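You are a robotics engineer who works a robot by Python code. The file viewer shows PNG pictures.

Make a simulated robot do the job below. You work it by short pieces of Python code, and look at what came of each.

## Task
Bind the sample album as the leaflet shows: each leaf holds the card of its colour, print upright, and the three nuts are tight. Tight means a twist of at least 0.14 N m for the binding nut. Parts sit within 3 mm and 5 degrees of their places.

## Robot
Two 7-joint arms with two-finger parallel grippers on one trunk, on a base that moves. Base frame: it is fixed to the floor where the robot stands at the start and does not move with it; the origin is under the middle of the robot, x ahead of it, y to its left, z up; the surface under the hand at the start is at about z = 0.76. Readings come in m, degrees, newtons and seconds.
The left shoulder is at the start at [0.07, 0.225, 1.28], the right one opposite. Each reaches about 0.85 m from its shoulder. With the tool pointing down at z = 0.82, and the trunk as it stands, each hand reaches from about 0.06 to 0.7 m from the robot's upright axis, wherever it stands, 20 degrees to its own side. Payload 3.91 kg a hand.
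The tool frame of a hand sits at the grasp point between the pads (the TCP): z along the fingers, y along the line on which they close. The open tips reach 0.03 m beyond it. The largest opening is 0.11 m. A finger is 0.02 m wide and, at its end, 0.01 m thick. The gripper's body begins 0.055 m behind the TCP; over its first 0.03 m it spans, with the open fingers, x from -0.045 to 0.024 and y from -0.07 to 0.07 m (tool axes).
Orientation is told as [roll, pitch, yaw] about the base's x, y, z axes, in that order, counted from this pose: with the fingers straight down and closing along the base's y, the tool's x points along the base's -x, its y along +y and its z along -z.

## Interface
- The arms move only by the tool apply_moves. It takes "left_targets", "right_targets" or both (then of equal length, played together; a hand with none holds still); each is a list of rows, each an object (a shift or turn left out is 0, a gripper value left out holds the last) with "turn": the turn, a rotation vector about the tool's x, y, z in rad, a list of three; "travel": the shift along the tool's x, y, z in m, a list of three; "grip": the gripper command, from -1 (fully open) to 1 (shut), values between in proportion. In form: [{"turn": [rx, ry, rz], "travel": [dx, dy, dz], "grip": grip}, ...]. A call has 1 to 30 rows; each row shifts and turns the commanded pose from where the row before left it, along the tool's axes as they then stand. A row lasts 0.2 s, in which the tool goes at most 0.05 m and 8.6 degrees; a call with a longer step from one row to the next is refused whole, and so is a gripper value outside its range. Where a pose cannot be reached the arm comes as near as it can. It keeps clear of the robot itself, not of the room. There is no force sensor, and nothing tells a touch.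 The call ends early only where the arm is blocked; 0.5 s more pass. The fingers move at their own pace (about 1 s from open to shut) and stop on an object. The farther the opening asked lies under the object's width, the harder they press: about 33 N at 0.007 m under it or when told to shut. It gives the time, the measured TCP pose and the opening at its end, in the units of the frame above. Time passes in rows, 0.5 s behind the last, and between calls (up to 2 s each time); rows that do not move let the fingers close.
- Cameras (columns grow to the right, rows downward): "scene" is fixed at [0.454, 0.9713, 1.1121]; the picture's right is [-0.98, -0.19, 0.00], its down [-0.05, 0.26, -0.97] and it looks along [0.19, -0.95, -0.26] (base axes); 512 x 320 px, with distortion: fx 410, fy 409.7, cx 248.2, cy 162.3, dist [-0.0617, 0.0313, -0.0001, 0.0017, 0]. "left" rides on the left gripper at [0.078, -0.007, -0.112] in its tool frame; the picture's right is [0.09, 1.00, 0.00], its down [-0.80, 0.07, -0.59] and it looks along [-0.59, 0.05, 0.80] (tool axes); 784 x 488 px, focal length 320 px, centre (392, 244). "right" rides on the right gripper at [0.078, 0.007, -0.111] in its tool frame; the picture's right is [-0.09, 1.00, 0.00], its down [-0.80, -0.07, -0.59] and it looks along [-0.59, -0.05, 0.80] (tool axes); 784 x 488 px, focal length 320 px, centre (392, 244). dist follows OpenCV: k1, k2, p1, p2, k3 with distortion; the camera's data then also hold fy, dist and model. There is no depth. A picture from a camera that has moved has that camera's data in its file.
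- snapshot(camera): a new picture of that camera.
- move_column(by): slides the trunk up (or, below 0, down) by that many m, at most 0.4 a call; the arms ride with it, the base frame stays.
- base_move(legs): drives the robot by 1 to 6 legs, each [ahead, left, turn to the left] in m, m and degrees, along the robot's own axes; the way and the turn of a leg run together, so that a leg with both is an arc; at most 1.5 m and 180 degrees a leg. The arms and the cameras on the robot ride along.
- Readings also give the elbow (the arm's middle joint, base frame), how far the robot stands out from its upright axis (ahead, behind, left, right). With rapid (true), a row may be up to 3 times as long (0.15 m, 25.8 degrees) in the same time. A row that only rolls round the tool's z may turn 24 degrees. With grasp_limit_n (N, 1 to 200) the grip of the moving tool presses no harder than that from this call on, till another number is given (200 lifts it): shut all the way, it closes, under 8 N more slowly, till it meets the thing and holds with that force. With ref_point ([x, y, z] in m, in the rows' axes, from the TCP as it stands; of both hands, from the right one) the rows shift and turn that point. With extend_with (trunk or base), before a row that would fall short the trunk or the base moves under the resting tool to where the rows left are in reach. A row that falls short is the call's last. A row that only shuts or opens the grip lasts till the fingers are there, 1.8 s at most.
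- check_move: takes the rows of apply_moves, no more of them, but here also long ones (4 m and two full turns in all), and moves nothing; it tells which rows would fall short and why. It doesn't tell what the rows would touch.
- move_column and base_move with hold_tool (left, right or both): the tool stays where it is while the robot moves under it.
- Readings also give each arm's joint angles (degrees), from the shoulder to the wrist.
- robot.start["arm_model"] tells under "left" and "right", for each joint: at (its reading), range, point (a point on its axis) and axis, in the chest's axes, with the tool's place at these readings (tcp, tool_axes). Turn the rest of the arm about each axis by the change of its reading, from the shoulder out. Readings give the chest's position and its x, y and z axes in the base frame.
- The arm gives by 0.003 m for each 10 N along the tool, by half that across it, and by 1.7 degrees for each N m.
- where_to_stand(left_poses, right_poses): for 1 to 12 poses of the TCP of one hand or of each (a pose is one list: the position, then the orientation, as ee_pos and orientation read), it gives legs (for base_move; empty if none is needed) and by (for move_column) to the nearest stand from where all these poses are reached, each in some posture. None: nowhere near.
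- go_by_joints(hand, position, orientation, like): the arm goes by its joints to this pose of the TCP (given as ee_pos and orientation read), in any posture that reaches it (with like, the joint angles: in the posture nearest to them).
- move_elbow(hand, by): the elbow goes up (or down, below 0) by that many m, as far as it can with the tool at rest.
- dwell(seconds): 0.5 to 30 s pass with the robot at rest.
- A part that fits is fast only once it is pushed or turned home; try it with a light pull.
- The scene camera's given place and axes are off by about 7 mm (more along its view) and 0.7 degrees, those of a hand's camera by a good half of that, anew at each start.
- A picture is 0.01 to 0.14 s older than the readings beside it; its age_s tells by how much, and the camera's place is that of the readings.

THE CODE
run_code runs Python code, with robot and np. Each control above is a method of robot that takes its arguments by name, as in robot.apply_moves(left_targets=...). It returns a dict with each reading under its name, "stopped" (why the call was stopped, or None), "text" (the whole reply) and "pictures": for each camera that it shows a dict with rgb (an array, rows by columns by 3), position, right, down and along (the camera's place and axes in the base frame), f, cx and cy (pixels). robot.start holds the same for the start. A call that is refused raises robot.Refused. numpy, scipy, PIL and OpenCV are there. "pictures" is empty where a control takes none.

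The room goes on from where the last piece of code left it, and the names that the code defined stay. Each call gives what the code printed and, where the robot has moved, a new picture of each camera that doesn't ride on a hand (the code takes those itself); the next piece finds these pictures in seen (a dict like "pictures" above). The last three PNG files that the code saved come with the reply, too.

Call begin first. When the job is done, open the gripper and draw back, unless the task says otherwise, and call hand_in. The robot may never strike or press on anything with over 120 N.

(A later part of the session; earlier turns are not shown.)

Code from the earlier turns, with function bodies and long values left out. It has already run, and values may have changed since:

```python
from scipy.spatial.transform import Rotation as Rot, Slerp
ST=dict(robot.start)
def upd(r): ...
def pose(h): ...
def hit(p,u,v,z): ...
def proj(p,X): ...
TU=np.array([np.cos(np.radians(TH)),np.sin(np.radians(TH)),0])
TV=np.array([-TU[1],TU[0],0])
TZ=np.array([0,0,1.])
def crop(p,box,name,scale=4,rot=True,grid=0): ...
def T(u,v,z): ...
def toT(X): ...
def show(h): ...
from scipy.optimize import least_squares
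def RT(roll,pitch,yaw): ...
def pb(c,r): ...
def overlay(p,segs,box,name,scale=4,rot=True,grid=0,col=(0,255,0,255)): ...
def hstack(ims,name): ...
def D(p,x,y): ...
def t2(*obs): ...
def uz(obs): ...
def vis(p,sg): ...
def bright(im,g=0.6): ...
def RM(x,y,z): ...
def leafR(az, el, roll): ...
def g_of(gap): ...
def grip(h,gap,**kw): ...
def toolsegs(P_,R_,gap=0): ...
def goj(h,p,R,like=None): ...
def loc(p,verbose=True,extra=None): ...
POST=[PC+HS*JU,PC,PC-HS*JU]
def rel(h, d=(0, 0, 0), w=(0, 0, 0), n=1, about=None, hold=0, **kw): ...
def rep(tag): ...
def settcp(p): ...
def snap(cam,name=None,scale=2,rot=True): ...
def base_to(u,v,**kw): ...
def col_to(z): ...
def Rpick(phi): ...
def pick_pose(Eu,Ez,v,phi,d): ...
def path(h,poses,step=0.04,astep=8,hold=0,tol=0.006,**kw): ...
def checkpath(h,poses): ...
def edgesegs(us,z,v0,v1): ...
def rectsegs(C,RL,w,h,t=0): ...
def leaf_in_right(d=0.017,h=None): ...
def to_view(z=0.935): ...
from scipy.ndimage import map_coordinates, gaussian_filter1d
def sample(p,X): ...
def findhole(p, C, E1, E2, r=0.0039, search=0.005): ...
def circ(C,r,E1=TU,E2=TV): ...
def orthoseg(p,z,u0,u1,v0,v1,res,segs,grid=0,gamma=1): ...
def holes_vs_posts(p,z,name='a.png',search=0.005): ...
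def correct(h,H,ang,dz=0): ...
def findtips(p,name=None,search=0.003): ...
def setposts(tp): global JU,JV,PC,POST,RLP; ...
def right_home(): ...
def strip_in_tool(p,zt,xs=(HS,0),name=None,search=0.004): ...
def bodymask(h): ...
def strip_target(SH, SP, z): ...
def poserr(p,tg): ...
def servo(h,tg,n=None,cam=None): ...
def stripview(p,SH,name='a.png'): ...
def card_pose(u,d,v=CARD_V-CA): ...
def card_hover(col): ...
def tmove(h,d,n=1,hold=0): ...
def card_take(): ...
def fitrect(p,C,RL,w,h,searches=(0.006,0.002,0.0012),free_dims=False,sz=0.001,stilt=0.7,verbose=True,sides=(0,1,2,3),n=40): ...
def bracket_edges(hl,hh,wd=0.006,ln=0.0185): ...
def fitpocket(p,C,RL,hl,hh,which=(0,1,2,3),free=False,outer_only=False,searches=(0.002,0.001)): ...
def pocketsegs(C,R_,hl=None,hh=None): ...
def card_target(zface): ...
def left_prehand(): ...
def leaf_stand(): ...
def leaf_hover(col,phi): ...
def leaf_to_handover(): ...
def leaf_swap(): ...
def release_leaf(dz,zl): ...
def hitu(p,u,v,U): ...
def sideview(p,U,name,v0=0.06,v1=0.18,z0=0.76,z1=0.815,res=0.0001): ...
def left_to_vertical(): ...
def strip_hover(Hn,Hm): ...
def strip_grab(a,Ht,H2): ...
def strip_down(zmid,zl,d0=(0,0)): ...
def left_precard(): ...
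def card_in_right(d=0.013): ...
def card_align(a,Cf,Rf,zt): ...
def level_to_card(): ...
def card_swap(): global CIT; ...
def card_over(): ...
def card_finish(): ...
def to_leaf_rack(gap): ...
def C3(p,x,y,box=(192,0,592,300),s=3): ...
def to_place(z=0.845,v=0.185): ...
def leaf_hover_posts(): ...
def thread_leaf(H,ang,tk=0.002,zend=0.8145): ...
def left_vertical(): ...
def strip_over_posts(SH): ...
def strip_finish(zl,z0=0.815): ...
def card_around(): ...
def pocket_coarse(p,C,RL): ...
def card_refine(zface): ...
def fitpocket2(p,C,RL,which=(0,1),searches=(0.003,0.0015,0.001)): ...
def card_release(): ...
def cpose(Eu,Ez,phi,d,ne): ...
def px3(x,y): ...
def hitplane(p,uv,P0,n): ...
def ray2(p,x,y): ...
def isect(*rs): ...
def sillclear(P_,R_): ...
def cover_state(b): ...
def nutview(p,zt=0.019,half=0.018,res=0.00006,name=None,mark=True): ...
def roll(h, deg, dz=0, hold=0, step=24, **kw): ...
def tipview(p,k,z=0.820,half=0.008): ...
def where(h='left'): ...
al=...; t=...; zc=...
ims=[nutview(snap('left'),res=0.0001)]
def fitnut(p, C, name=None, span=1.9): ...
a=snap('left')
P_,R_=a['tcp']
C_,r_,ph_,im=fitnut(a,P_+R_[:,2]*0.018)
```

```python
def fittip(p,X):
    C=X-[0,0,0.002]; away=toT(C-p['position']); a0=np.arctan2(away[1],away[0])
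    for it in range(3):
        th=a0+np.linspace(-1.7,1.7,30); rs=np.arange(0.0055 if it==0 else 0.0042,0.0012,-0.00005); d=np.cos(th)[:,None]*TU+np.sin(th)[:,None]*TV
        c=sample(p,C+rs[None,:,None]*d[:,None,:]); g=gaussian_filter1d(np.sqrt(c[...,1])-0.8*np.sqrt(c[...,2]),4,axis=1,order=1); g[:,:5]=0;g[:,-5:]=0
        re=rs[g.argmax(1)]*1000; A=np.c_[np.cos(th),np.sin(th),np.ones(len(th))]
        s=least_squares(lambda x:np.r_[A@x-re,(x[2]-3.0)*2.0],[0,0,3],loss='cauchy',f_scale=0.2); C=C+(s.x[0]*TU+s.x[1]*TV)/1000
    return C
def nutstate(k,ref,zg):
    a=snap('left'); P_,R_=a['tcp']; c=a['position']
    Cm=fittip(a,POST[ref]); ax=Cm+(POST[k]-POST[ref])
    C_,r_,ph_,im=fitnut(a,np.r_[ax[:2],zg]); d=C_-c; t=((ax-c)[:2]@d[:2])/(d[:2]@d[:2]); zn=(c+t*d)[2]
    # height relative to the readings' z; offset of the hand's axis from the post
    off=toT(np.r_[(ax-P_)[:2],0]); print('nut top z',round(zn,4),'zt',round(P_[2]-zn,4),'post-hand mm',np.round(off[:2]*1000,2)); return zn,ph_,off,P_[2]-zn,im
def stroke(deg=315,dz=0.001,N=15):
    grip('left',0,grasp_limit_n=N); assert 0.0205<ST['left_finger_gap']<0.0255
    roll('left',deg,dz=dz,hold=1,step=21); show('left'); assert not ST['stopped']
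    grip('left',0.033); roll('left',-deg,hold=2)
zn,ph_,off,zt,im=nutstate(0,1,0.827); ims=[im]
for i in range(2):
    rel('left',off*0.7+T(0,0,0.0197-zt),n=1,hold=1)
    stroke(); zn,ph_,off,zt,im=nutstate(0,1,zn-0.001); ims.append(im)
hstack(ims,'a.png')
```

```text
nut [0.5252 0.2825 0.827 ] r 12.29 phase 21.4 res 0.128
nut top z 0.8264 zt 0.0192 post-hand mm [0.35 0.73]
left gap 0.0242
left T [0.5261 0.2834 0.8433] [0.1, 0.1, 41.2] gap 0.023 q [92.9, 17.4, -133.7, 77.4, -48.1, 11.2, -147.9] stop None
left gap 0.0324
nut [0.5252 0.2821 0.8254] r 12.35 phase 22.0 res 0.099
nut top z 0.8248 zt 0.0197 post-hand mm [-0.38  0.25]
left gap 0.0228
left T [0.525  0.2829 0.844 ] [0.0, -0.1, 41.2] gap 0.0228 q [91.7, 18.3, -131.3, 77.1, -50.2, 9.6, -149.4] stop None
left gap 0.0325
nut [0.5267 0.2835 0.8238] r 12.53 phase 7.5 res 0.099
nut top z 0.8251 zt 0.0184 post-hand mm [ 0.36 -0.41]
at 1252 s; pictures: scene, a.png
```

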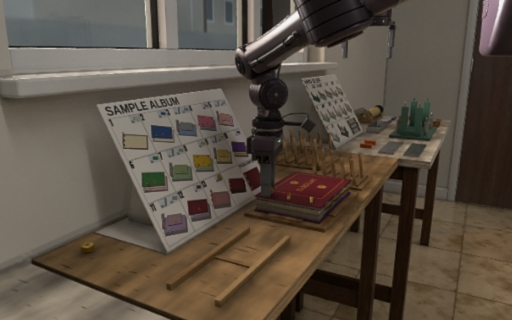

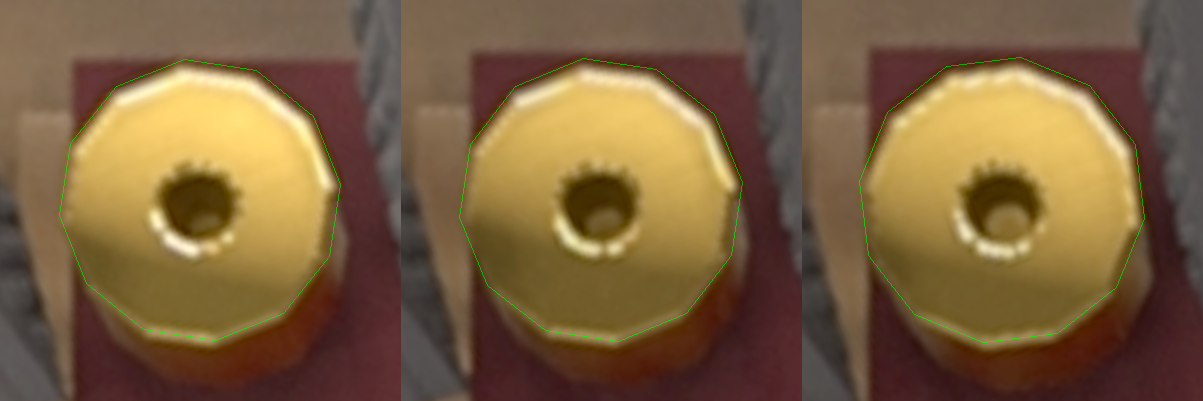

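```python
ims=[im]
for i in range(3):
    rel('left',off*0.5+T(0,0,0.7*(0.0197-zt)),n=1,hold=1)
    stroke(); zn,ph_,off,zt,im=nutstate(0,1,zn-0.001); ims.append(im)
hstack(ims,'a.png')
```

```text
left gap 0.0227
left T [0.5252 0.2833 0.8408] [0.2, 0.0, 41.4] gap 0.0227 q [91.8, 17.9, -131.8, 76.9, -49.8, 10.2, -148.9] stop None
left gap 0.0329
nut [0.525  0.2838 0.8241] r 12.51 phase 22.5 res 0.105
nut top z 0.824 zt 0.0187 post-hand mm [0.38 0.66]
left gap 0.0227
left T [0.5251 0.2831 0.8418] [-0.1, -0.2, 41.3] gap 0.0238 q [92.9, 16.9, -134.4, 77.3, -47.5, 11.1, -147.4] stop None
left gap 0.0328
nut [0.5261 0.2835 0.823 ] r 12.63 phase 27.1 res 0.082
nut top z 0.8234 zt 0.0186 post-hand mm [0.51 0.6 ]
left gap 0.0239
left T [0.526  0.2832 0.8417] [-0.1, 0.0, 41.3] gap 0.0244 q [90.6, 18.4, -130.8, 76.2, -50.0, 9.4, -150.0] stop None
left gap 0.033
nut [0.5264 0.2843 0.8224] r 12.72 phase 22.2 res 0.093
nut top z 0.8235 zt 0.018 post-hand mm [ 0.87 -0.09]
at 1281 s; pictures: scene, a.png
```

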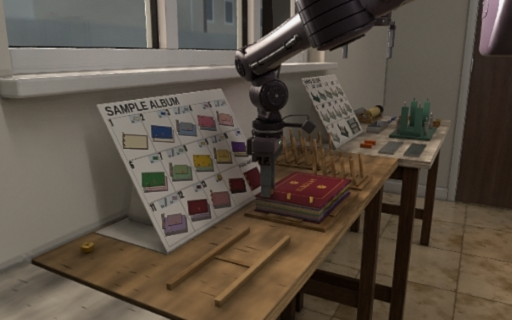

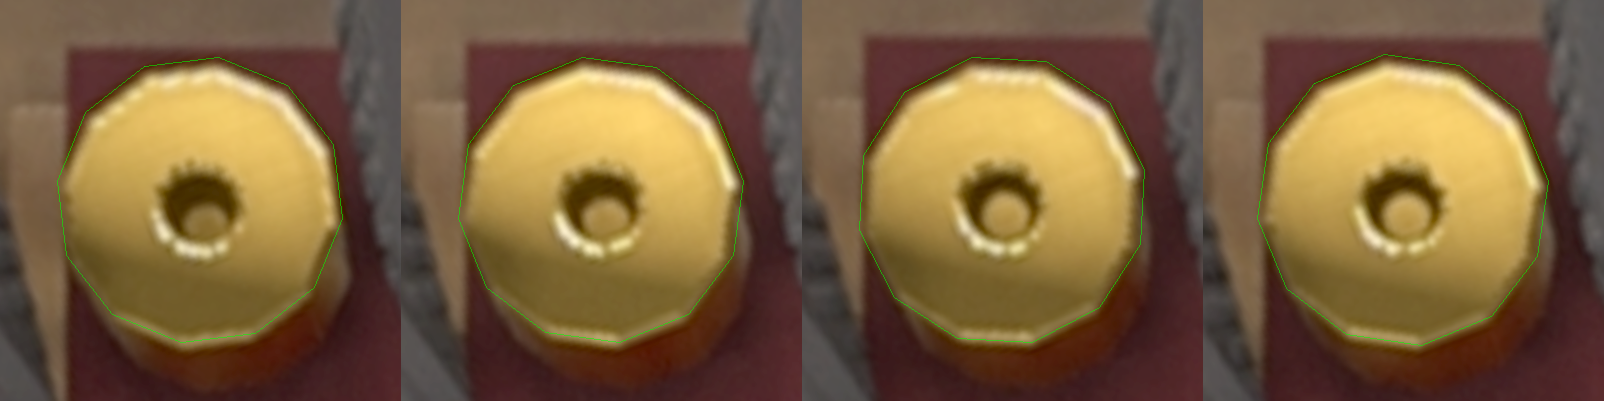

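```python
def handyaw(p,zc=0.807):
    # yaw of the hand from the cover's left gold line, with the tool taken as vertical
    P_,R_=p['tcp']; us=np.arange(0.43,0.528,0.002); vs=np.arange(0.243,0.256,0.0001)
    X=us[:,None,None]*TU+vs[None,:,None]*TV+zc*TZ; uv=proj(p,X[:,65]); c=sample(p,X)[...,1]
    ok=(uv[:,0]>12)&(uv[:,0]<770)&(uv[:,1]>3)&(uv[:,1]<480); w=np.maximum(c-c.min(1,keepdims=True)-0.4*np.ptp(c,axis=1)[:,None],0); vc=(w*vs).sum(1)/(w.sum(1)+1e-9)
    ok&=(np.ptp(c,axis=1)>25)&((w>0).sum(1)<35)
    Y=us[ok,None]*TU+vc[ok,None]*TV+zc*TZ; d=(Y-p['position'])@R_; q=d[:,:2]/d[:,2:]*0.15
    for it in range(3):
        m=q.mean(0); e=np.linalg.svd(q-m)[2]; r=(q-m)@e[1]; q=q[abs(r)<max(2.5*np.median(abs(r))*1.5,0.00005)]
    return float(np.degrees(np.arctan(e[0,1]/e[0,0]))),len(q)
def lagtest(steps,y0=None,c0=0):
    out=[]; c=c0
    for s_ in steps:
        roll('left',s_,hold=1); c+=s_; a=snap('left'); y,n=handyaw(a); 
        if y0 is None: y0=y+c*SG
        out.append((c,round(c-(y0-y)*SG,2),n,ST['left_finger_gap']))
    print(out); return y0,c
SG=1
rel('left',off*0.6+T(0,0,0.0008),n=1,hold=1)
a=snap('left'); print(handyaw(a)); y0,c=lagtest([2,2,2,2])
```

```text
(14.700126645535375, 36)
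[(2, 0.0, 36, 0.033), (4, 0.24, 36, 0.033), (6, 0.24, 34, 0.033), (8, 0.22, 37, 0.033)]
at 1284 s; pictures: scene
```

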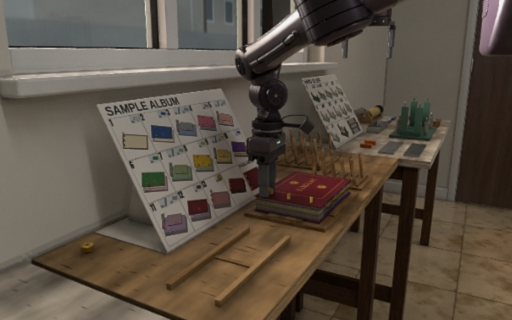

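```python
grip('left',0,grasp_limit_n=15); upd(robot.dwell(seconds=0.5))
y0,c=lagtest([0.001]+[2]*16,y0,c); show('left')
```

```text
left gap 0.0234
[(8.001, -0.06, 37, 0.0234), (10.001, -0.23, 37, 0.0229), (12.001, 0.06, 38, 0.0229), (14.001, 0.13, 38, 0.0227), (16.000999999999998, 0.41, 38, 0.0227), (18.000999999999998, 0.25, 39, 0.0227), (20.000999999999998, 0.45, 39, 0.0232), (22.000999999999998, 0.16, 40, 0.023), (24.000999999999998, 0.45, 40, 0.0235), (26.000999999999998, 0.21, 41, 0.0237), (28.000999999999998, 0.42, 42, 0.0241), (30.000999999999998, 0.42, 41, 0.0242), (32.001, 0.03, 43, 0.024), (34.001, 0.25, 43, 0.0242), (36.001, -0.02, 43, 0.0242), (38.001, 0.02, 44, 0.0242), (40.001, 0.04, 44, 0.0242)]
left T [0.5259 0.2844 0.8427] [-0.2, 0.1, -43.5] gap 0.0242 q [68.1, 26.3, -89.5, 69.7, -73.8, -14.9, 105.2] stop None
at 1296 s; pictures: scene
```

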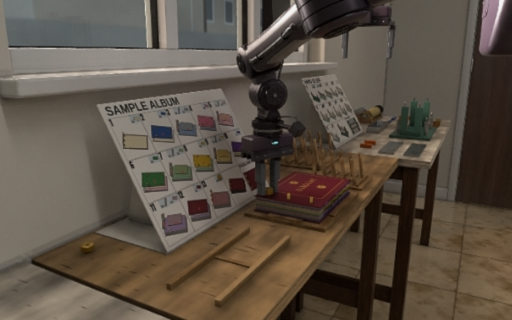

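```python
grip('left',0.033); roll('left',-44,hold=1); roll('left',4,hold=2)
zn,ph_,off,zt,im0=nutstate(0,1,0.823)
y0,c=lagtest([2,2,2])
grip('left',0,grasp_limit_n=26); upd(robot.dwell(seconds=0.5))
y0,c=lagtest([0.001]+[3]*10,y0,c); show('left')
grip('left',0.033); y0,c=lagtest([0.001,2],y0,c); roll('left',-38,hold=2)
zn,ph_,off,zt,im=nutstate(0,1,0.823); hstack([im0,im],'a.png')
```

```text
left gap 0.033
nut [0.5245 0.284  0.823 ] r 12.6 phase 22.7 res 0.084
nut top z 0.8228 zt 0.0195 post-hand mm [-0.59  0.05]
[(2, 0.0, 36, 0.033), (4, -0.07, 36, 0.033), (6, -0.06, 36, 0.033)]
left gap 0.0233
[(6.001, -0.19, 37, 0.0233), (9.001000000000001, -0.38, 37, 0.023), (12.001000000000001, -0.26, 38, 0.0224), (15.001000000000001, 0.3, 38, 0.0227), (18.001, 0.58, 39, 0.0227), (21.001, 0.31, 40, 0.0229), (24.001, 0.27, 40, 0.0234), (27.001, 0.23, 42, 0.0238), (30.001, 0.18, 42, 0.0236), (33.001000000000005, -0.01, 42, 0.0239), (36.001000000000005, 0.25, 44, 0.024)]
left T [0.5255 0.2837 0.8428] [0.1, 0.0, -39.3] gap 0.024 q [68.1, 26.0, -89.6, 69.5, -74.0, -15.2, 109.7] stop None
left gap 0.0329
[(36.002, -0.37, 39, 0.0329), (38.002, -0.11, 39, 0.0329)]
nut [0.5255 0.2842 0.823 ] r 12.61 phase 22.1 res 0.06
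nut top z 0.8236 zt 0.0185 post-hand mm [ 0.23 -0.31]
at 1312 s; pictures: scene, a.png
```

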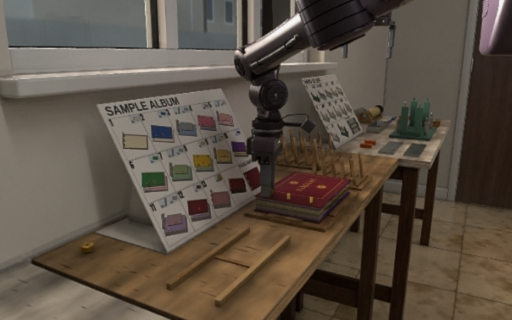

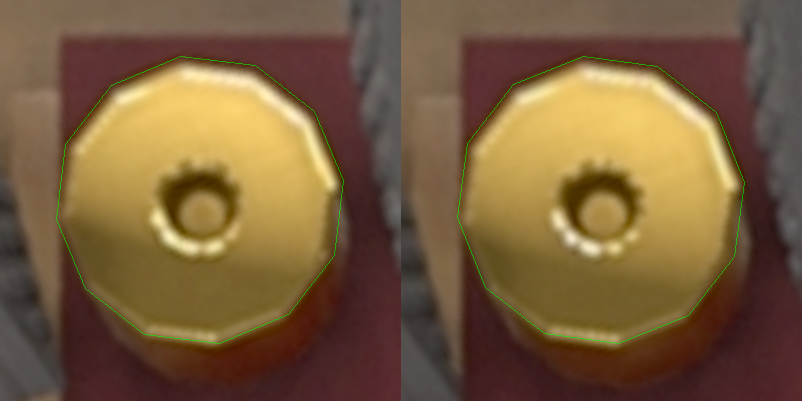

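```python
rel('left',T(0,0,0.06),n=3)
path('left',[(T(0.48,0.42,0.99),RT(0,0,0))])
RV=Rot.from_rotvec(TU*np.radians(65)).as_matrix()@RT(0,0,90); print(np.round(toT(RV[:,2]),2),np.round(toT(RV[:,0]),2))
seq=[(T(0.46,0.05,1.03),RV),(T(0.49,0.225,0.93),RV),(T(0.49,0.225,0.885),RV)]
if checkpath('right',seq):
    path('right',seq,step=0.03,hold=3)
    r1=snap('right','b.png',1); print(toT(r1['position']))
    uv=proj(r1,POST[0]-[0,0,0.006]).astype(int); bright(crop(r1,(uv[0]-45,uv[1]-35,uv[0]+45,uv[1]+35),None,12),0.7).save('a.png')
```

```text
left T [0.4805 0.422  0.9885] [-0.4, -0.1, -18.2] gap 0.0329 q [106.7, 53.1, -117.7, 101.1, -73.8, 7.0, 136.1] stop None
[-0.    0.91 -0.42] [-0.   -0.42 -0.91]
every row is in reach
right T [0.4898 0.2255 0.8862] [0.0, -65.0, 71.8] gap 0.1101 q [69.6, 25.6, -114.3, 78.8, 0.5, 25.6, 61.3] stop None
[0.48331113 0.08348498 0.86229023]
at 1319 s; pictures: scene, b.png, a.png
```

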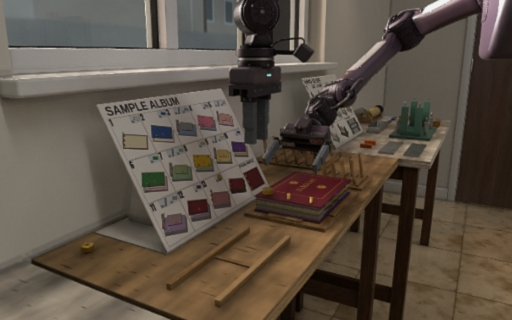

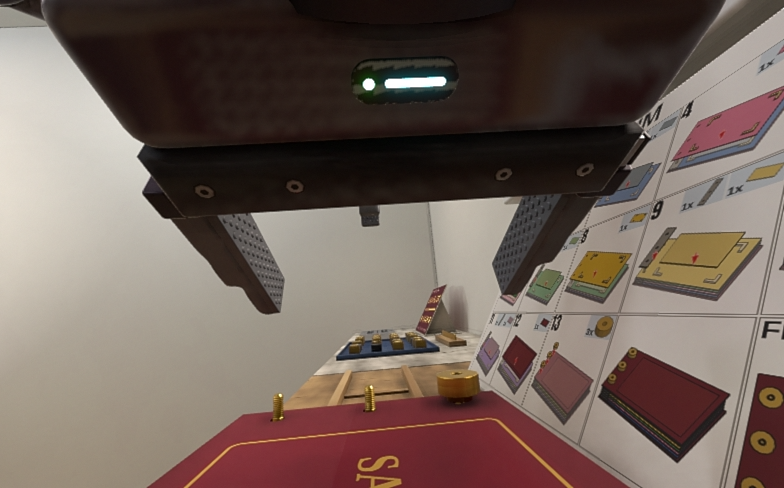

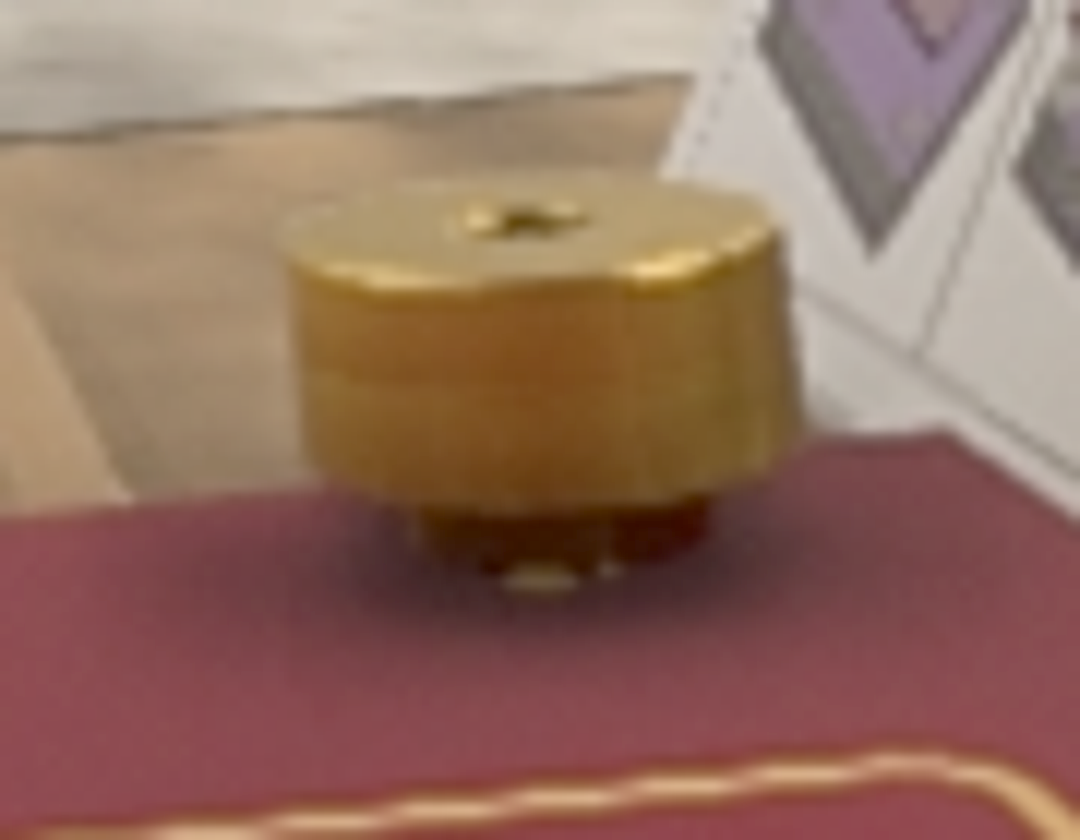

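```python
path('right',[(T(0.49,0.21,0.95),RV),(T(0.46,0.05,1.03),RV),(T(0.42,-0.10,1.09),RT(0,0,90))],step=0.04)
base_to(0.06,0.44)
def Rlean(lean,yaw): return RT(0,0,yaw)@Rot.from_rotvec([0,-np.radians(lean),0]).as_matrix()
R2=Rlean(22,-20); print(np.round(toT(R2[:,2]),2),np.round(toT(R2[:,0]),2))
N2=T(0.7336,0.613,0.7757)
seq=[(N2-R2[:,2]*0.16,R2,0.04)]
if checkpath('left',seq+[(N2-R2[:,2]*0.02,R2)]):
    path('left',seq,hold=3); m1=snap('left','a.png')
```

```text
right T [ 0.4204 -0.1002  1.0891] [-0.2, 0.0, 71.7] gap 0.1101 q [131.2, 53.5, -125.4, 120.8, -77.2, 19.1, 62.9] stop None
base [0.065 0.442] -18.5 None
[ 0.35 -0.13 -0.93] [-0.87  0.32 -0.37]
every row is in reach
left T [0.677  0.6317 0.9229] [-0.1, -21.8, -38.3] gap 0.0399 q [94.8, 37.6, -119.1, 84.2, -44.7, -4.0, 117.6] stop None
at 1328 s; pictures: scene, a.png
```

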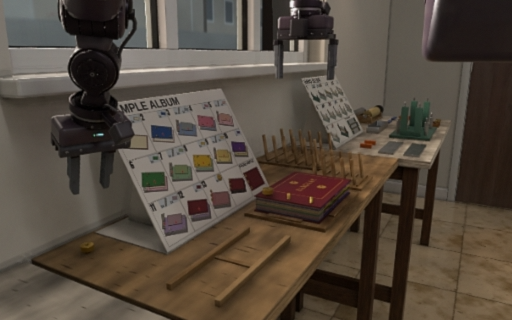

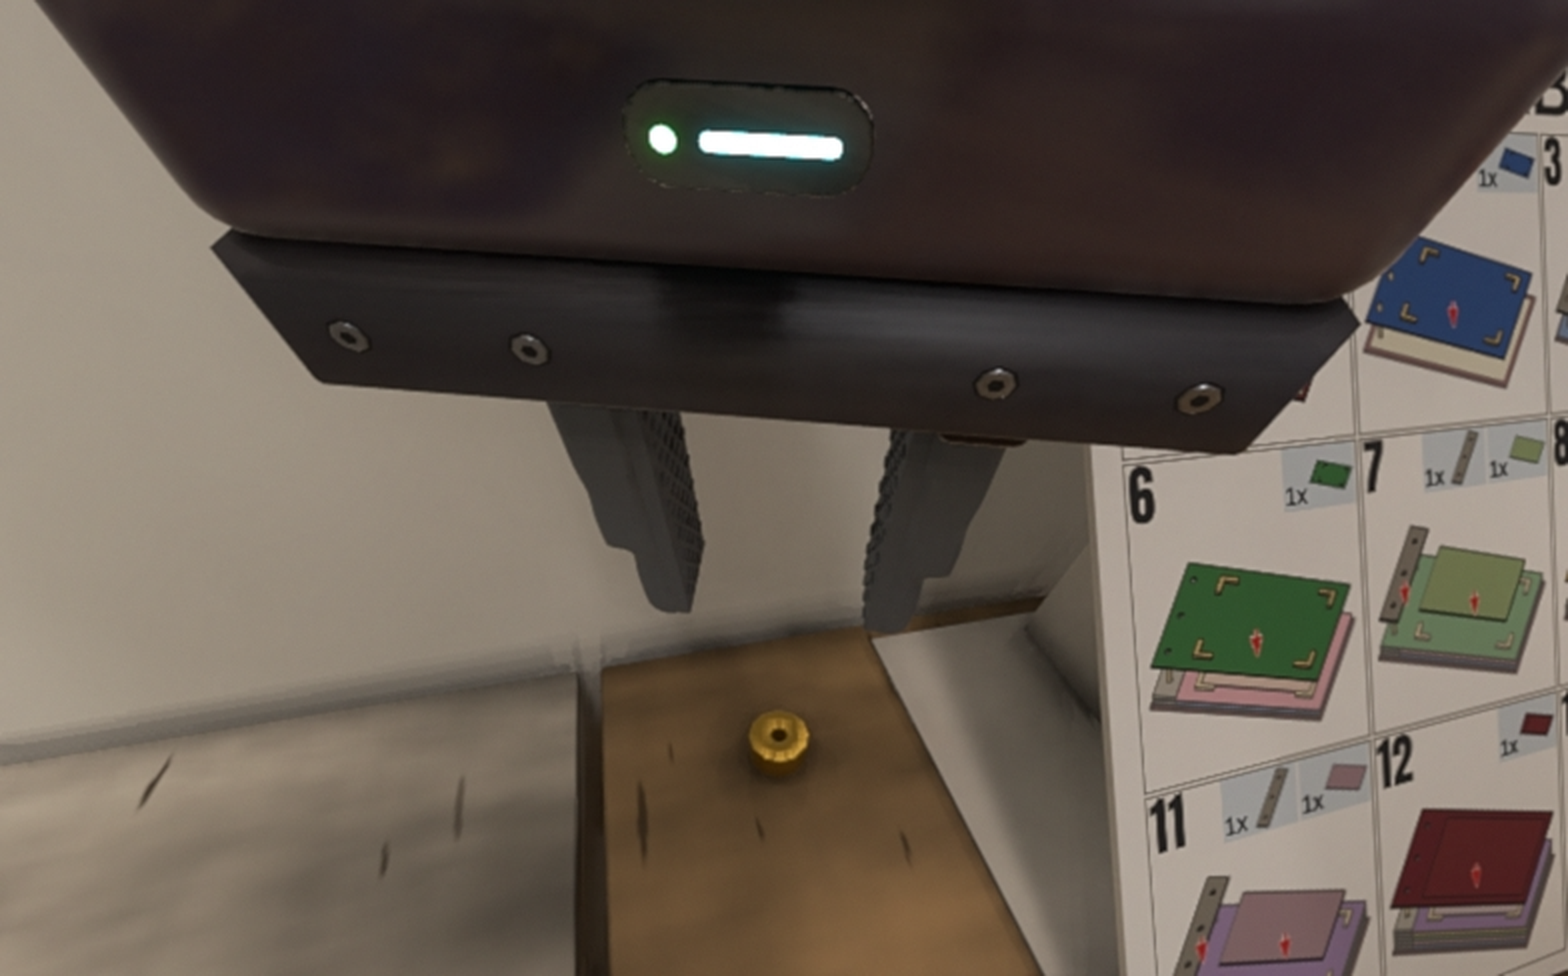

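```python
N2=hit(*D(m1,778,735),0.7757); print(toT(N2))
def nutpose(N,R_,back=0): return np.r_[N[:2],0.7707]-R_[:,2]*(0.026+back),R_
path('left',[nutpose(N2,R2,0.03)],step=0.02,hold=3)
m2=snap('left'); overlay(m2,[circ(N2,0.012),circ(N2,0.003)]+toolsegs(*m2['tcp'],0.04),(312,80,472,220),'a.png',7,grid=10)
```

```text
[0.73262716 0.6127269  0.7757    ]
left T [0.7145 0.6204 0.8227] [-0.1, -21.9, -38.3] gap 0.0399 q [81.2, 24.7, -121.0, 60.8, -34.9, 0.4, 112.9] stop None
at 1330 s; pictures: scene, a.png
```

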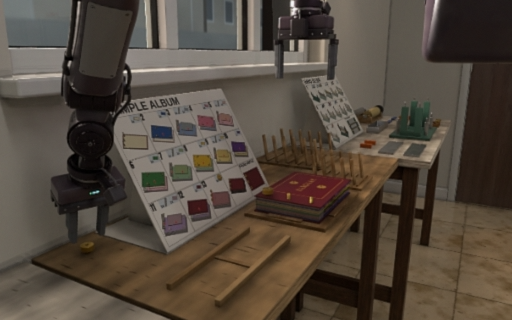

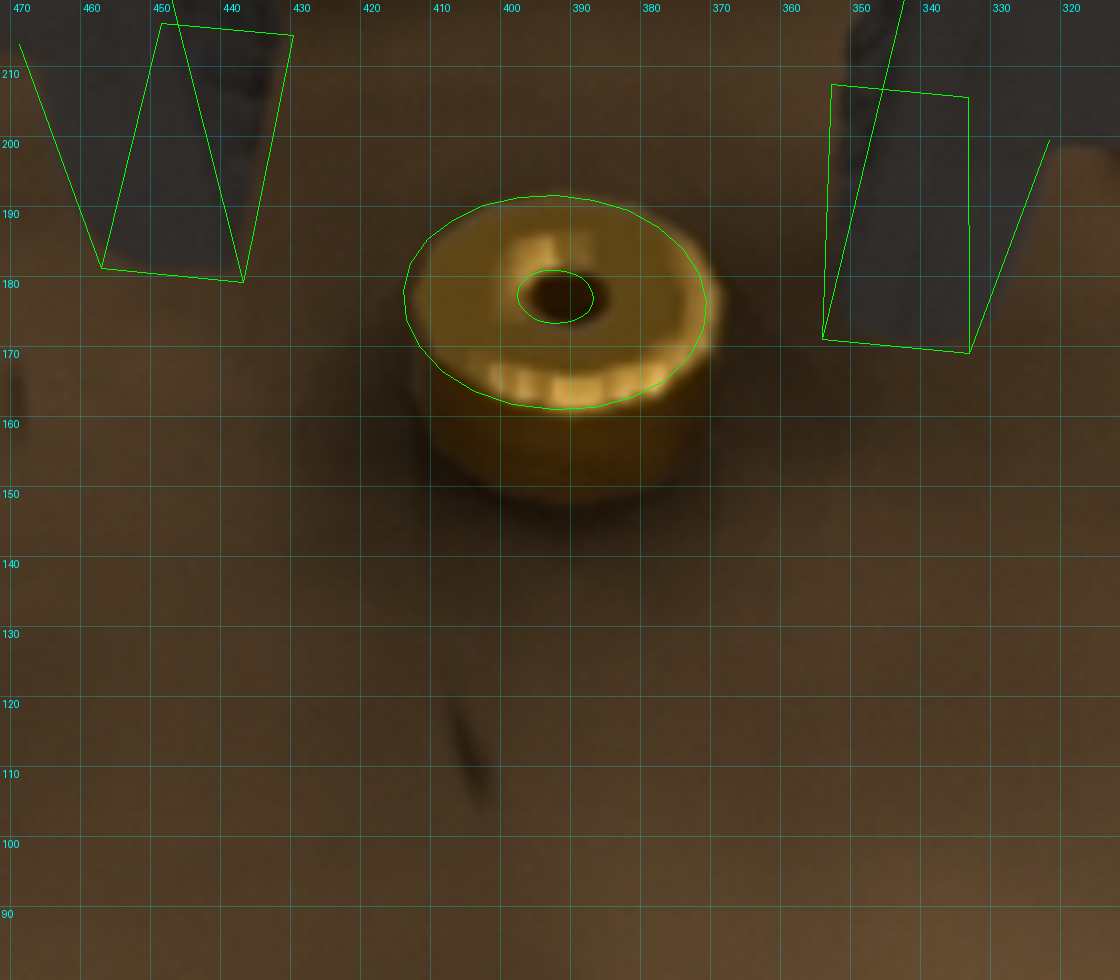

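```python
N2=hit(m2,390.2,176.6,0.7757)
path('left',[nutpose(N2,R2)],step=0.008,hold=2)
grip('left',0,grasp_limit_n=26); assert 0.021<ST['left_finger_gap']<0.0255
ZN=pose('left')[0][2]; i1=crop(snap('left'),(312,120,472,260),None,4)
rel('left',T(0,0,0.015),n=2); P_,R_=pose('left')
path('left',[(P_-R_[:,2]*0.08,R_),(T(0.53,0.62,0.90),R_)],step=0.03)
i2=crop(snap('left'),(312,120,472,260),None,4); hstack([i1,i2],'a.png')
base_to(0.0,0.14)
SPOT=T(0.560,0.385,0.7757)
P_,R_=nutpose(SPOT,R2); path('left',[(P_+[0,0,0.09],R_),(P_+[0,0,0.012],R_)],step=0.02,hold=3); snap('left','b.png',1)
```

```text
left T [0.7228 0.6149 0.7954] [0.4, -22.1, -38.4] gap 0.0399 q [76.7, 20.2, -120.9, 52.5, -32.9, 1.9, 111.3] stop None
left gap 0.0235
left T [0.5303 0.62   0.9001] [0.1, -22.1, -38.3] gap 0.0234 q [95.4, 51.4, -123.5, 115.5, -43.8, -23.1, 125.8] stop None
base [-0.003  0.137] -18.2 None
left T [0.5508 0.3903 0.8053] [0.0, -22.1, -38.6] gap 0.0234 q [82.2, 46.9, -122.3, 86.3, -30.6, -10.2, 107.1] stop None
at 1341 s; pictures: scene, a.png, b.png
```

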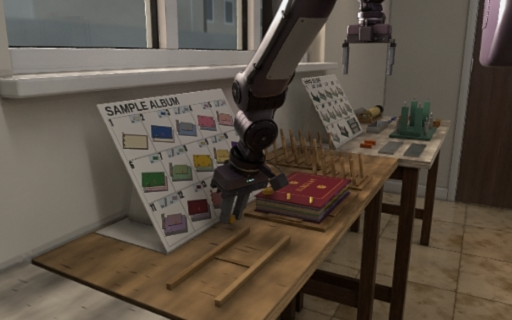

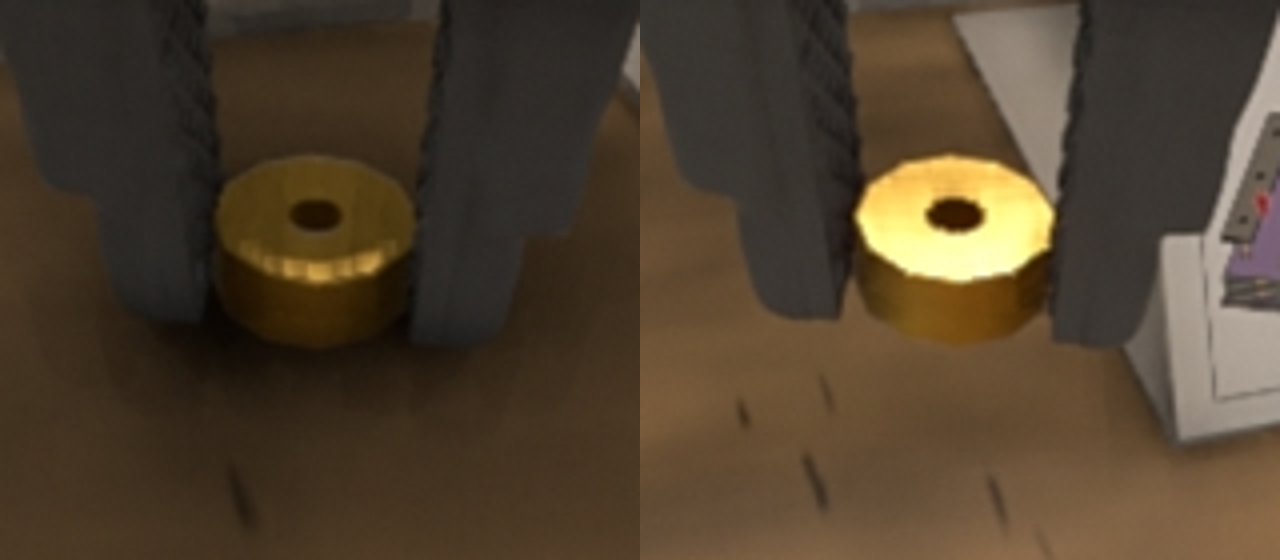

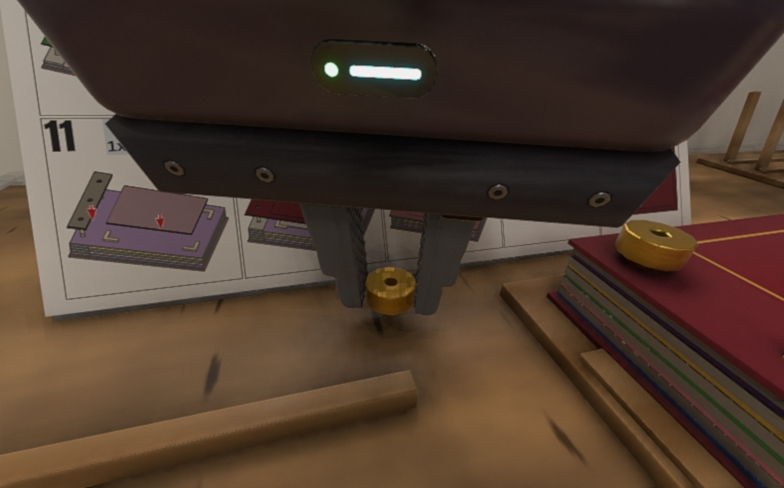

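```python
def set_and_regrasp(ZN):
    P_,R_=pose('left'); rel('left',T(0,0,ZN+0.0002-P_[2]),n=4,hold=3); show('left')
    grip('left',0.036); rel('left',T(0,0,0.03),n=3)
    path('left',[(np.r_[SPOT[:2],0.83],RT(0,0,0))],step=0.02,astep=5); path('left',[(np.r_[SPOT[:2],0.812],RT(0,0,0))],hold=3)
    a=snap('left'); C_,r_,ph_,im=fitnut(a,SPOT); 
    if np.linalg.norm(C_-SPOT)>0.001: C_,r_,ph_,im=fitnut(a,C_)
    overlay(a,[circ(C_,0.012)]+toolsegs(*a['tcp'],0.036),(312,100,472,240),'b.png',5); return a,C_
def centre_nut(a,C_):
    d=np.r_[C_[:2],0.7947]-a['tcp'][0]; rel('left',d,n=4,hold=3); show('left'); a0=snap('left')
    grip('left',0,grasp_limit_n=15); upd(robot.dwell(seconds=0.5))
    grip('left',0.032); roll('left',90,hold=2)
    grip('left',0,grasp_limit_n=15); upd(robot.dwell(seconds=0.5)); aB=snap('left')
    grip('left',0.032); roll('left',-90,hold=2)
    grip('left',0,grasp_limit_n=15); upd(robot.dwell(seconds=0.5)); aC=snap('left'); show('left')
    hstack([nutview(x,res=0.00008) for x in(a0,aB,aC)],'a.png')
a,C_=set_and_regrasp(ZN)
```

```text
left T [0.5514 0.3897 0.7949] [0.0, -22.1, -38.6] gap 0.0234 q [80.7, 46.0, -122.2, 84.9, -29.5, -10.2, 106.7] stop None
left gap 0.0355
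left T [0.5603 0.3856 0.8299] [-0.3, 0.2, -18.2] gap 0.0355 q [82.2, 30.7, -116.0, 64.5, -59.6, 6.5, 127.1] stop None
left T [0.5597 0.3841 0.8118] [-0.1, -0.3, -18.2] gap 0.0355 q [79.9, 29.5, -116.2, 62.3, -57.8, 5.7, 126.6] stop None
nut [0.5611 0.3858 0.7757] r 12.16 phase 4.2 res 0.061
nut [0.5611 0.3858 0.7757] r 12.16 phase 4.1 res 0.06
at 1347 s; pictures: scene, b.png
```

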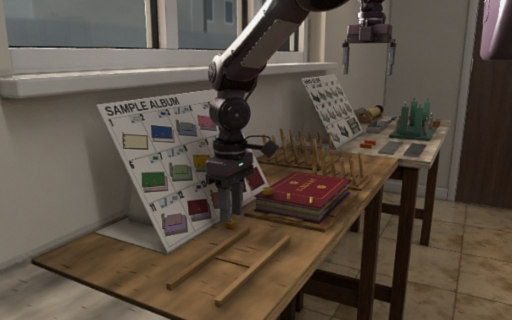

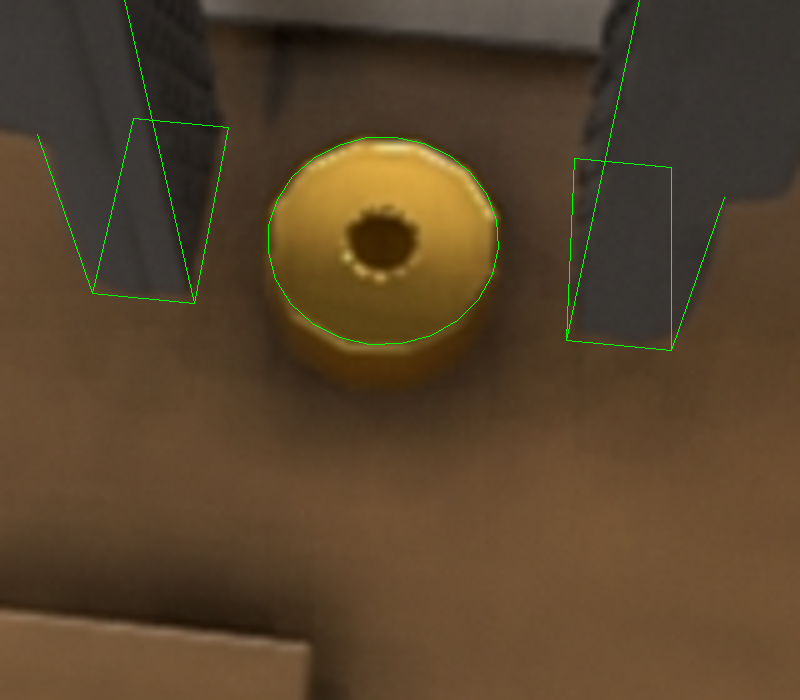

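```python
centre_nut(a,C_)
grip('left',0,grasp_limit_n=26)
path('left',[(T(0.555,0.385,0.885),RT(0,0,0)),(np.r_[POST[1][:2],0.885],RT(0,0,0))],step=0.02,hold=3)
a=snap('left'); al=settcp(loc(a)); print(toT(al['tcp'][0]))
hstack([nutview(a,res=0.00009),tipview(al,1),tipview(al,2)],'b.png')
print('tips',np.round(toT(fittip(al,POST[2])),4))
```

```text
left T [0.5624 0.387  0.7939] [-0.1, -0.3, -18.2] gap 0.0355 q [77.6, 27.5, -116.5, 58.2, -56.2, 6.5, 125.3] stop None
left gap 0.0236
left gap 0.034
left gap 0.0236
left gap 0.0348
left gap 0.0237
left T [0.5628 0.3862 0.7948] [0.1, -0.2, -18.2] gap 0.0237 q [71.0, 29.6, -100.5, 56.1, -64.0, -3.1, 117.2] stop None
left gap 0.0234
left T [0.4728 0.2831 0.8869] [0.0, 0.4, -18.3] gap 0.0234 q [78.6, 34.4, -98.7, 91.6, -75.0, -9.7, 146.5] stop None
loc: few points 0
[0.4729033  0.28304088 0.88582407]
tips [0.4215 0.2845 0.818 ]
at 1363 s; pictures: scene, a.png, b.png
```

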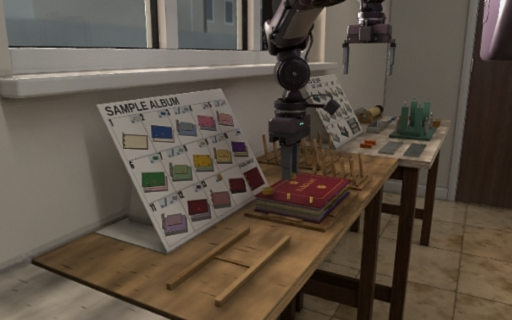

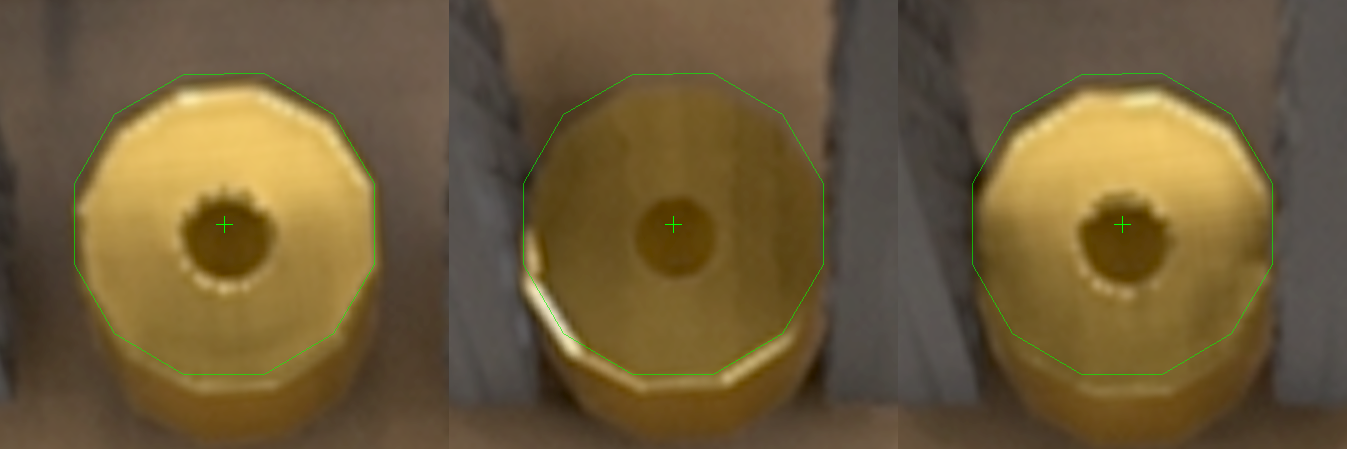

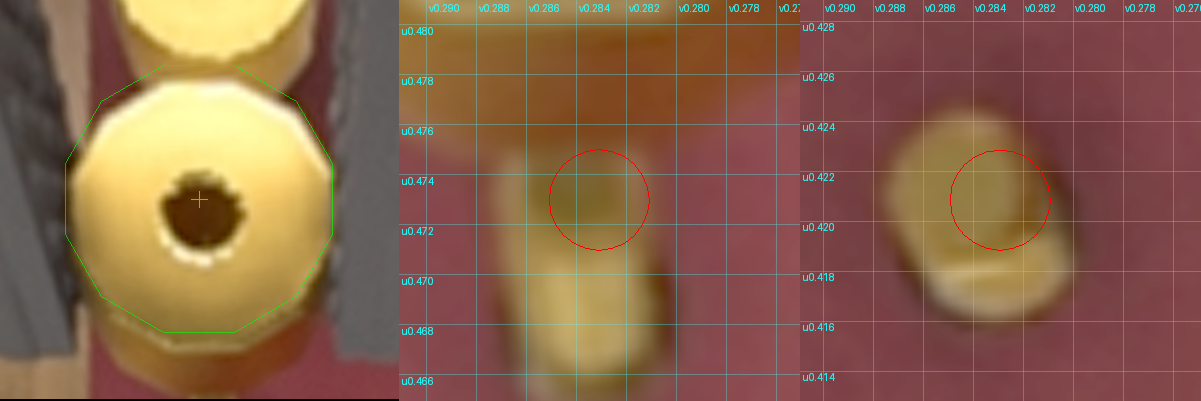

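```python
NOFF=np.array([0.0003,-0.0002])  # nut centre in tool x,y
def nut_err(k,ref,Cm=None):
    a=snap('left'); P_,R_=a['tcp']; Cm=fittip(a,POST[ref]) if Cm is None else Cm(a); ax=Cm+(POST[k]-POST[ref])
    e=np.r_[(ax-(P_+R_@np.array([NOFF[0],NOFF[1],0.036])))[:2],0]; print('post - nut mm',np.round(toT(e)[:2]*1000,2),'z',round(P_[2],4)); return a,e
a,e=nut_err(1,2); rel('left',e+[0,0,0.8612-a['tcp'][0][2]],n=5,hold=3)
for it in range(3):
    a,e=nut_err(1,2)
    if np.linalg.norm(e)<0.00045: break
    rel('left',0.7*e,n=1,hold=3)
hstack([nutview(a,res=0.00009),tipview(a,2)],'b.png'); show('left')
```

```text
post - nut mm [1.16 1.81] z 0.8858
post - nut mm [0.14 0.51] z 0.8598
post - nut mm [-0.56  0.  ] z 0.8602
post - nut mm [-0.72 -0.09] z 0.8602
left T [0.4732 0.2851 0.8603] [0.0, 0.4, -18.3] gap 0.0234 q [76.1, 33.7, -99.7, 89.0, -72.2, -11.1, 144.4] stop None
at 1367 s; pictures: scene, b.png
```

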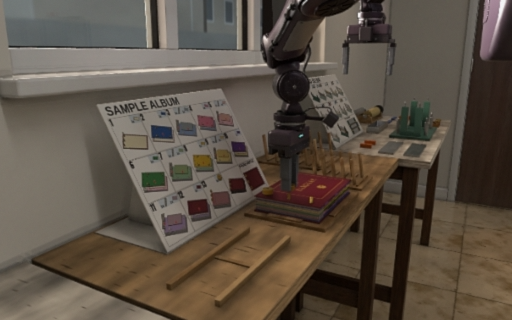

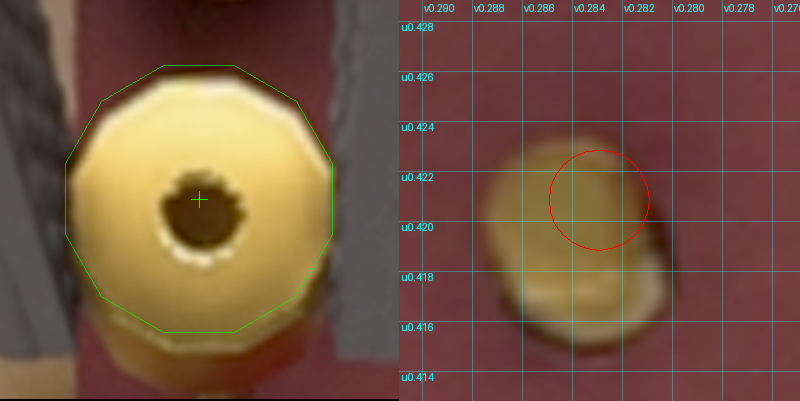

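```python
a,e=nut_err(1,2); zc=0.8602
for i in range(7):
    tmove('left',(0,0,0.002),n=2,hold=2); zc-=0.002
    a,e=nut_err(1,2); z=a['tcp'][0][2]; print('  lag',round((z-zc)*1000,1))
    if z-zc>0.0016: break
hstack([nutview(a,res=0.00009),tipview(a,2)],'b.png'); show('left')
```

```text
post - nut mm [ 1.12 -0.49] z 0.8605
post - nut mm [0.63 0.41] z 0.8584
  lag 0.2
post - nut mm [0.81 0.28] z 0.8566
  lag 0.4
post - nut mm [1.14 0.36] z 0.8544
  lag 0.2
post - nut mm [0.79 0.38] z 0.8529
  lag 0.7
post - nut mm [0.81 0.51] z 0.8507
  lag 0.5
post - nut mm [0.35 0.39] z 0.8488
  lag 0.6
post - nut mm [0.11 0.4 ] z 0.8473
  lag 1.1
left T [0.4737 0.2845 0.8472] [-0.1, 0.5, -18.3] gap 0.0222 q [74.7, 32.9, -100.2, 87.3, -70.7, -11.8, 143.3] stop None
at 1373 s; pictures: scene, b.png
```

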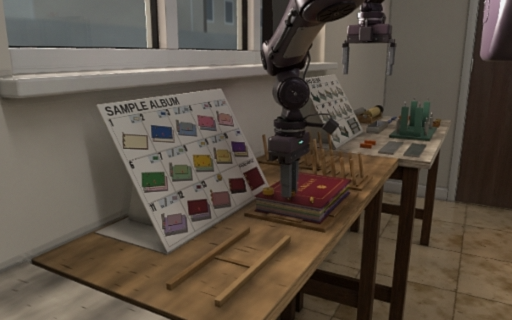

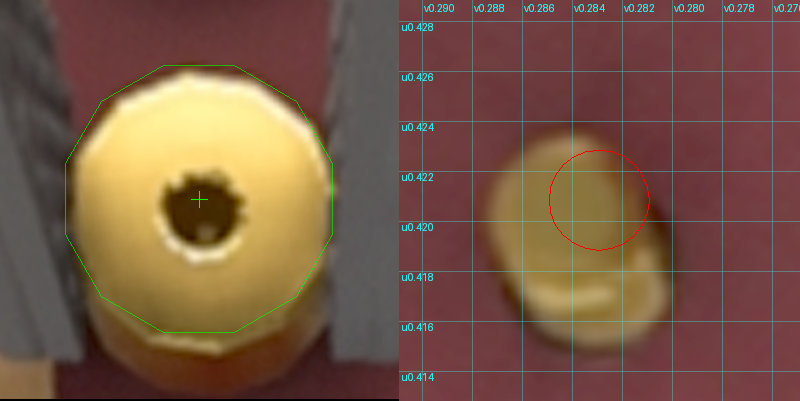

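```python
grip('left',0,grasp_limit_n=15)
roll('left',285,dz=0.0007,hold=1,step=15); show('left'); assert not ST['stopped']
grip('left',0.033); roll('left',-295,hold=2); show('left')
zn,ph_,off,zt,im=nutstate(1,2,0.827); ims=[im]
for i in range(3):
    assert np.linalg.norm(off)<0.0025 and 0.016<zt<0.023
    rel('left',off*0.5+T(0,0,0.7*(0.0197-zt)),n=1,hold=1)
    stroke(315,0.0008); zn,ph_,off,zt,im=nutstate(1,2,zn-0.0008); ims.append(im)
hstack(ims,'a.png')
```

```text
left gap 0.0225
left T [0.4737 0.2844 0.8445] [0.1, -0.2, 56.8] gap 0.0226 q [92.9, 26.2, -126.9, 91.5, -54.5, 1.5, -130.1] stop None
left gap 0.0327
left T [0.4727 0.2854 0.848 ] [0.1, 0.2, -8.2] gap 0.0327 q [71.3, 33.8, -94.0, 87.4, -74.7, -14.8, 152.0] stop None
nut [0.4726 0.2834 0.827 ] r 12.39 phase 7.0 res 0.097
nut top z 0.8272 zt 0.0199 post-hand mm [-0.25 -0.86]
left gap 0.0242
left T [0.4721 0.284  0.8449] [0.2, 0.3, 36.5] gap 0.0241 q [95.0, 25.2, -129.8, 92.0, -52.2, 3.4, -149.0] stop None
left gap 0.0329
nut [0.4733 0.284  0.8264] r 12.38 phase 22.5 res 0.116
nut top z 0.8263 zt 0.0196 post-hand mm [-0.44  0.67]
left gap 0.0242
left T [0.4722 0.2844 0.8437] [0.2, 0.1, 36.4] gap 0.0241 q [96.4, 24.2, -132.1, 92.4, -50.3, 4.3, -147.8] stop None
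left gap 0.0333
nut [0.4716 0.2848 0.8255] r 12.36 phase 8.4 res 0.095
nut top z 0.8252 zt 0.0178 post-hand mm [-0.33 -0.21]
left gap 0.0246
left T [0.4721 0.2841 0.8427] [0.2, 0.2, 36.6] gap 0.0239 q [96.1, 23.8, -132.8, 92.1, -49.4, 4.3, -147.5] stop None
left gap 0.0332
nut [0.4719 0.2837 0.8244] r 12.45 phase 28.8 res 0.078
nut top z 0.8246 zt 0.019 post-hand mm [-0.32 -0.06]
at 1412 s; pictures: scene, a.png
```

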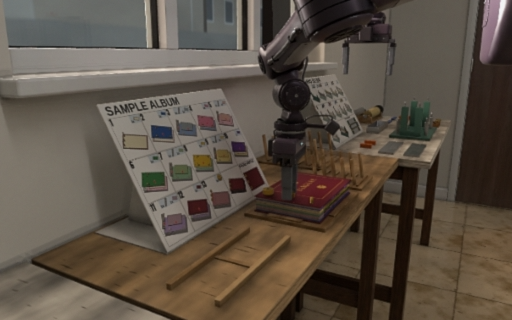

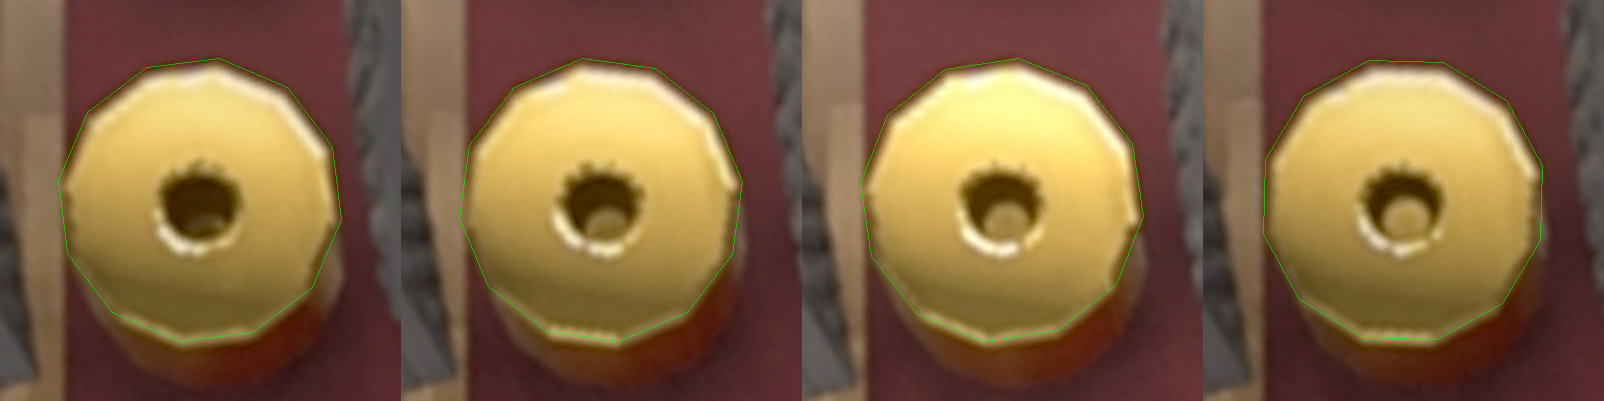

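```python
ims=[im]
for deg in(315,135):
    rel('left',off*0.5+T(0,0,0.7*(0.0197-zt)),n=1,hold=1)
    stroke(deg,0.0003); zn,ph_,off,zt,im=nutstate(1,2,zn-0.0004); ims.append(im)
hstack(ims,'a.png')
```

```text
left gap 0.0242
left T [0.4725 0.2848 0.8428] [0.2, 0.0, 36.7] gap 0.0238 q [94.2, 25.3, -129.3, 91.8, -52.4, 2.6, -149.0] stop None
left gap 0.0326
nut [0.4719 0.2842 0.8242] r 12.43 phase 23.0 res 0.099
nut top z 0.8237 zt 0.0204 post-hand mm [0.07 0.29]
left gap 0.0239
left T [0.4733 0.2833 0.8436] [-0.2, 0.1, -143.5] gap 0.0239 q [85.6, 30.0, -115.8, 90.1, -62.1, -4.1, 24.7] stop None
left gap 0.0328
nut [0.4719 0.2835 0.8233] r 12.51 phase 21.8 res 0.097
nut top z 0.8232 zt 0.0192 post-hand mm [-0.26 -0.3 ]
at 1429 s; pictures: scene, a.png
```

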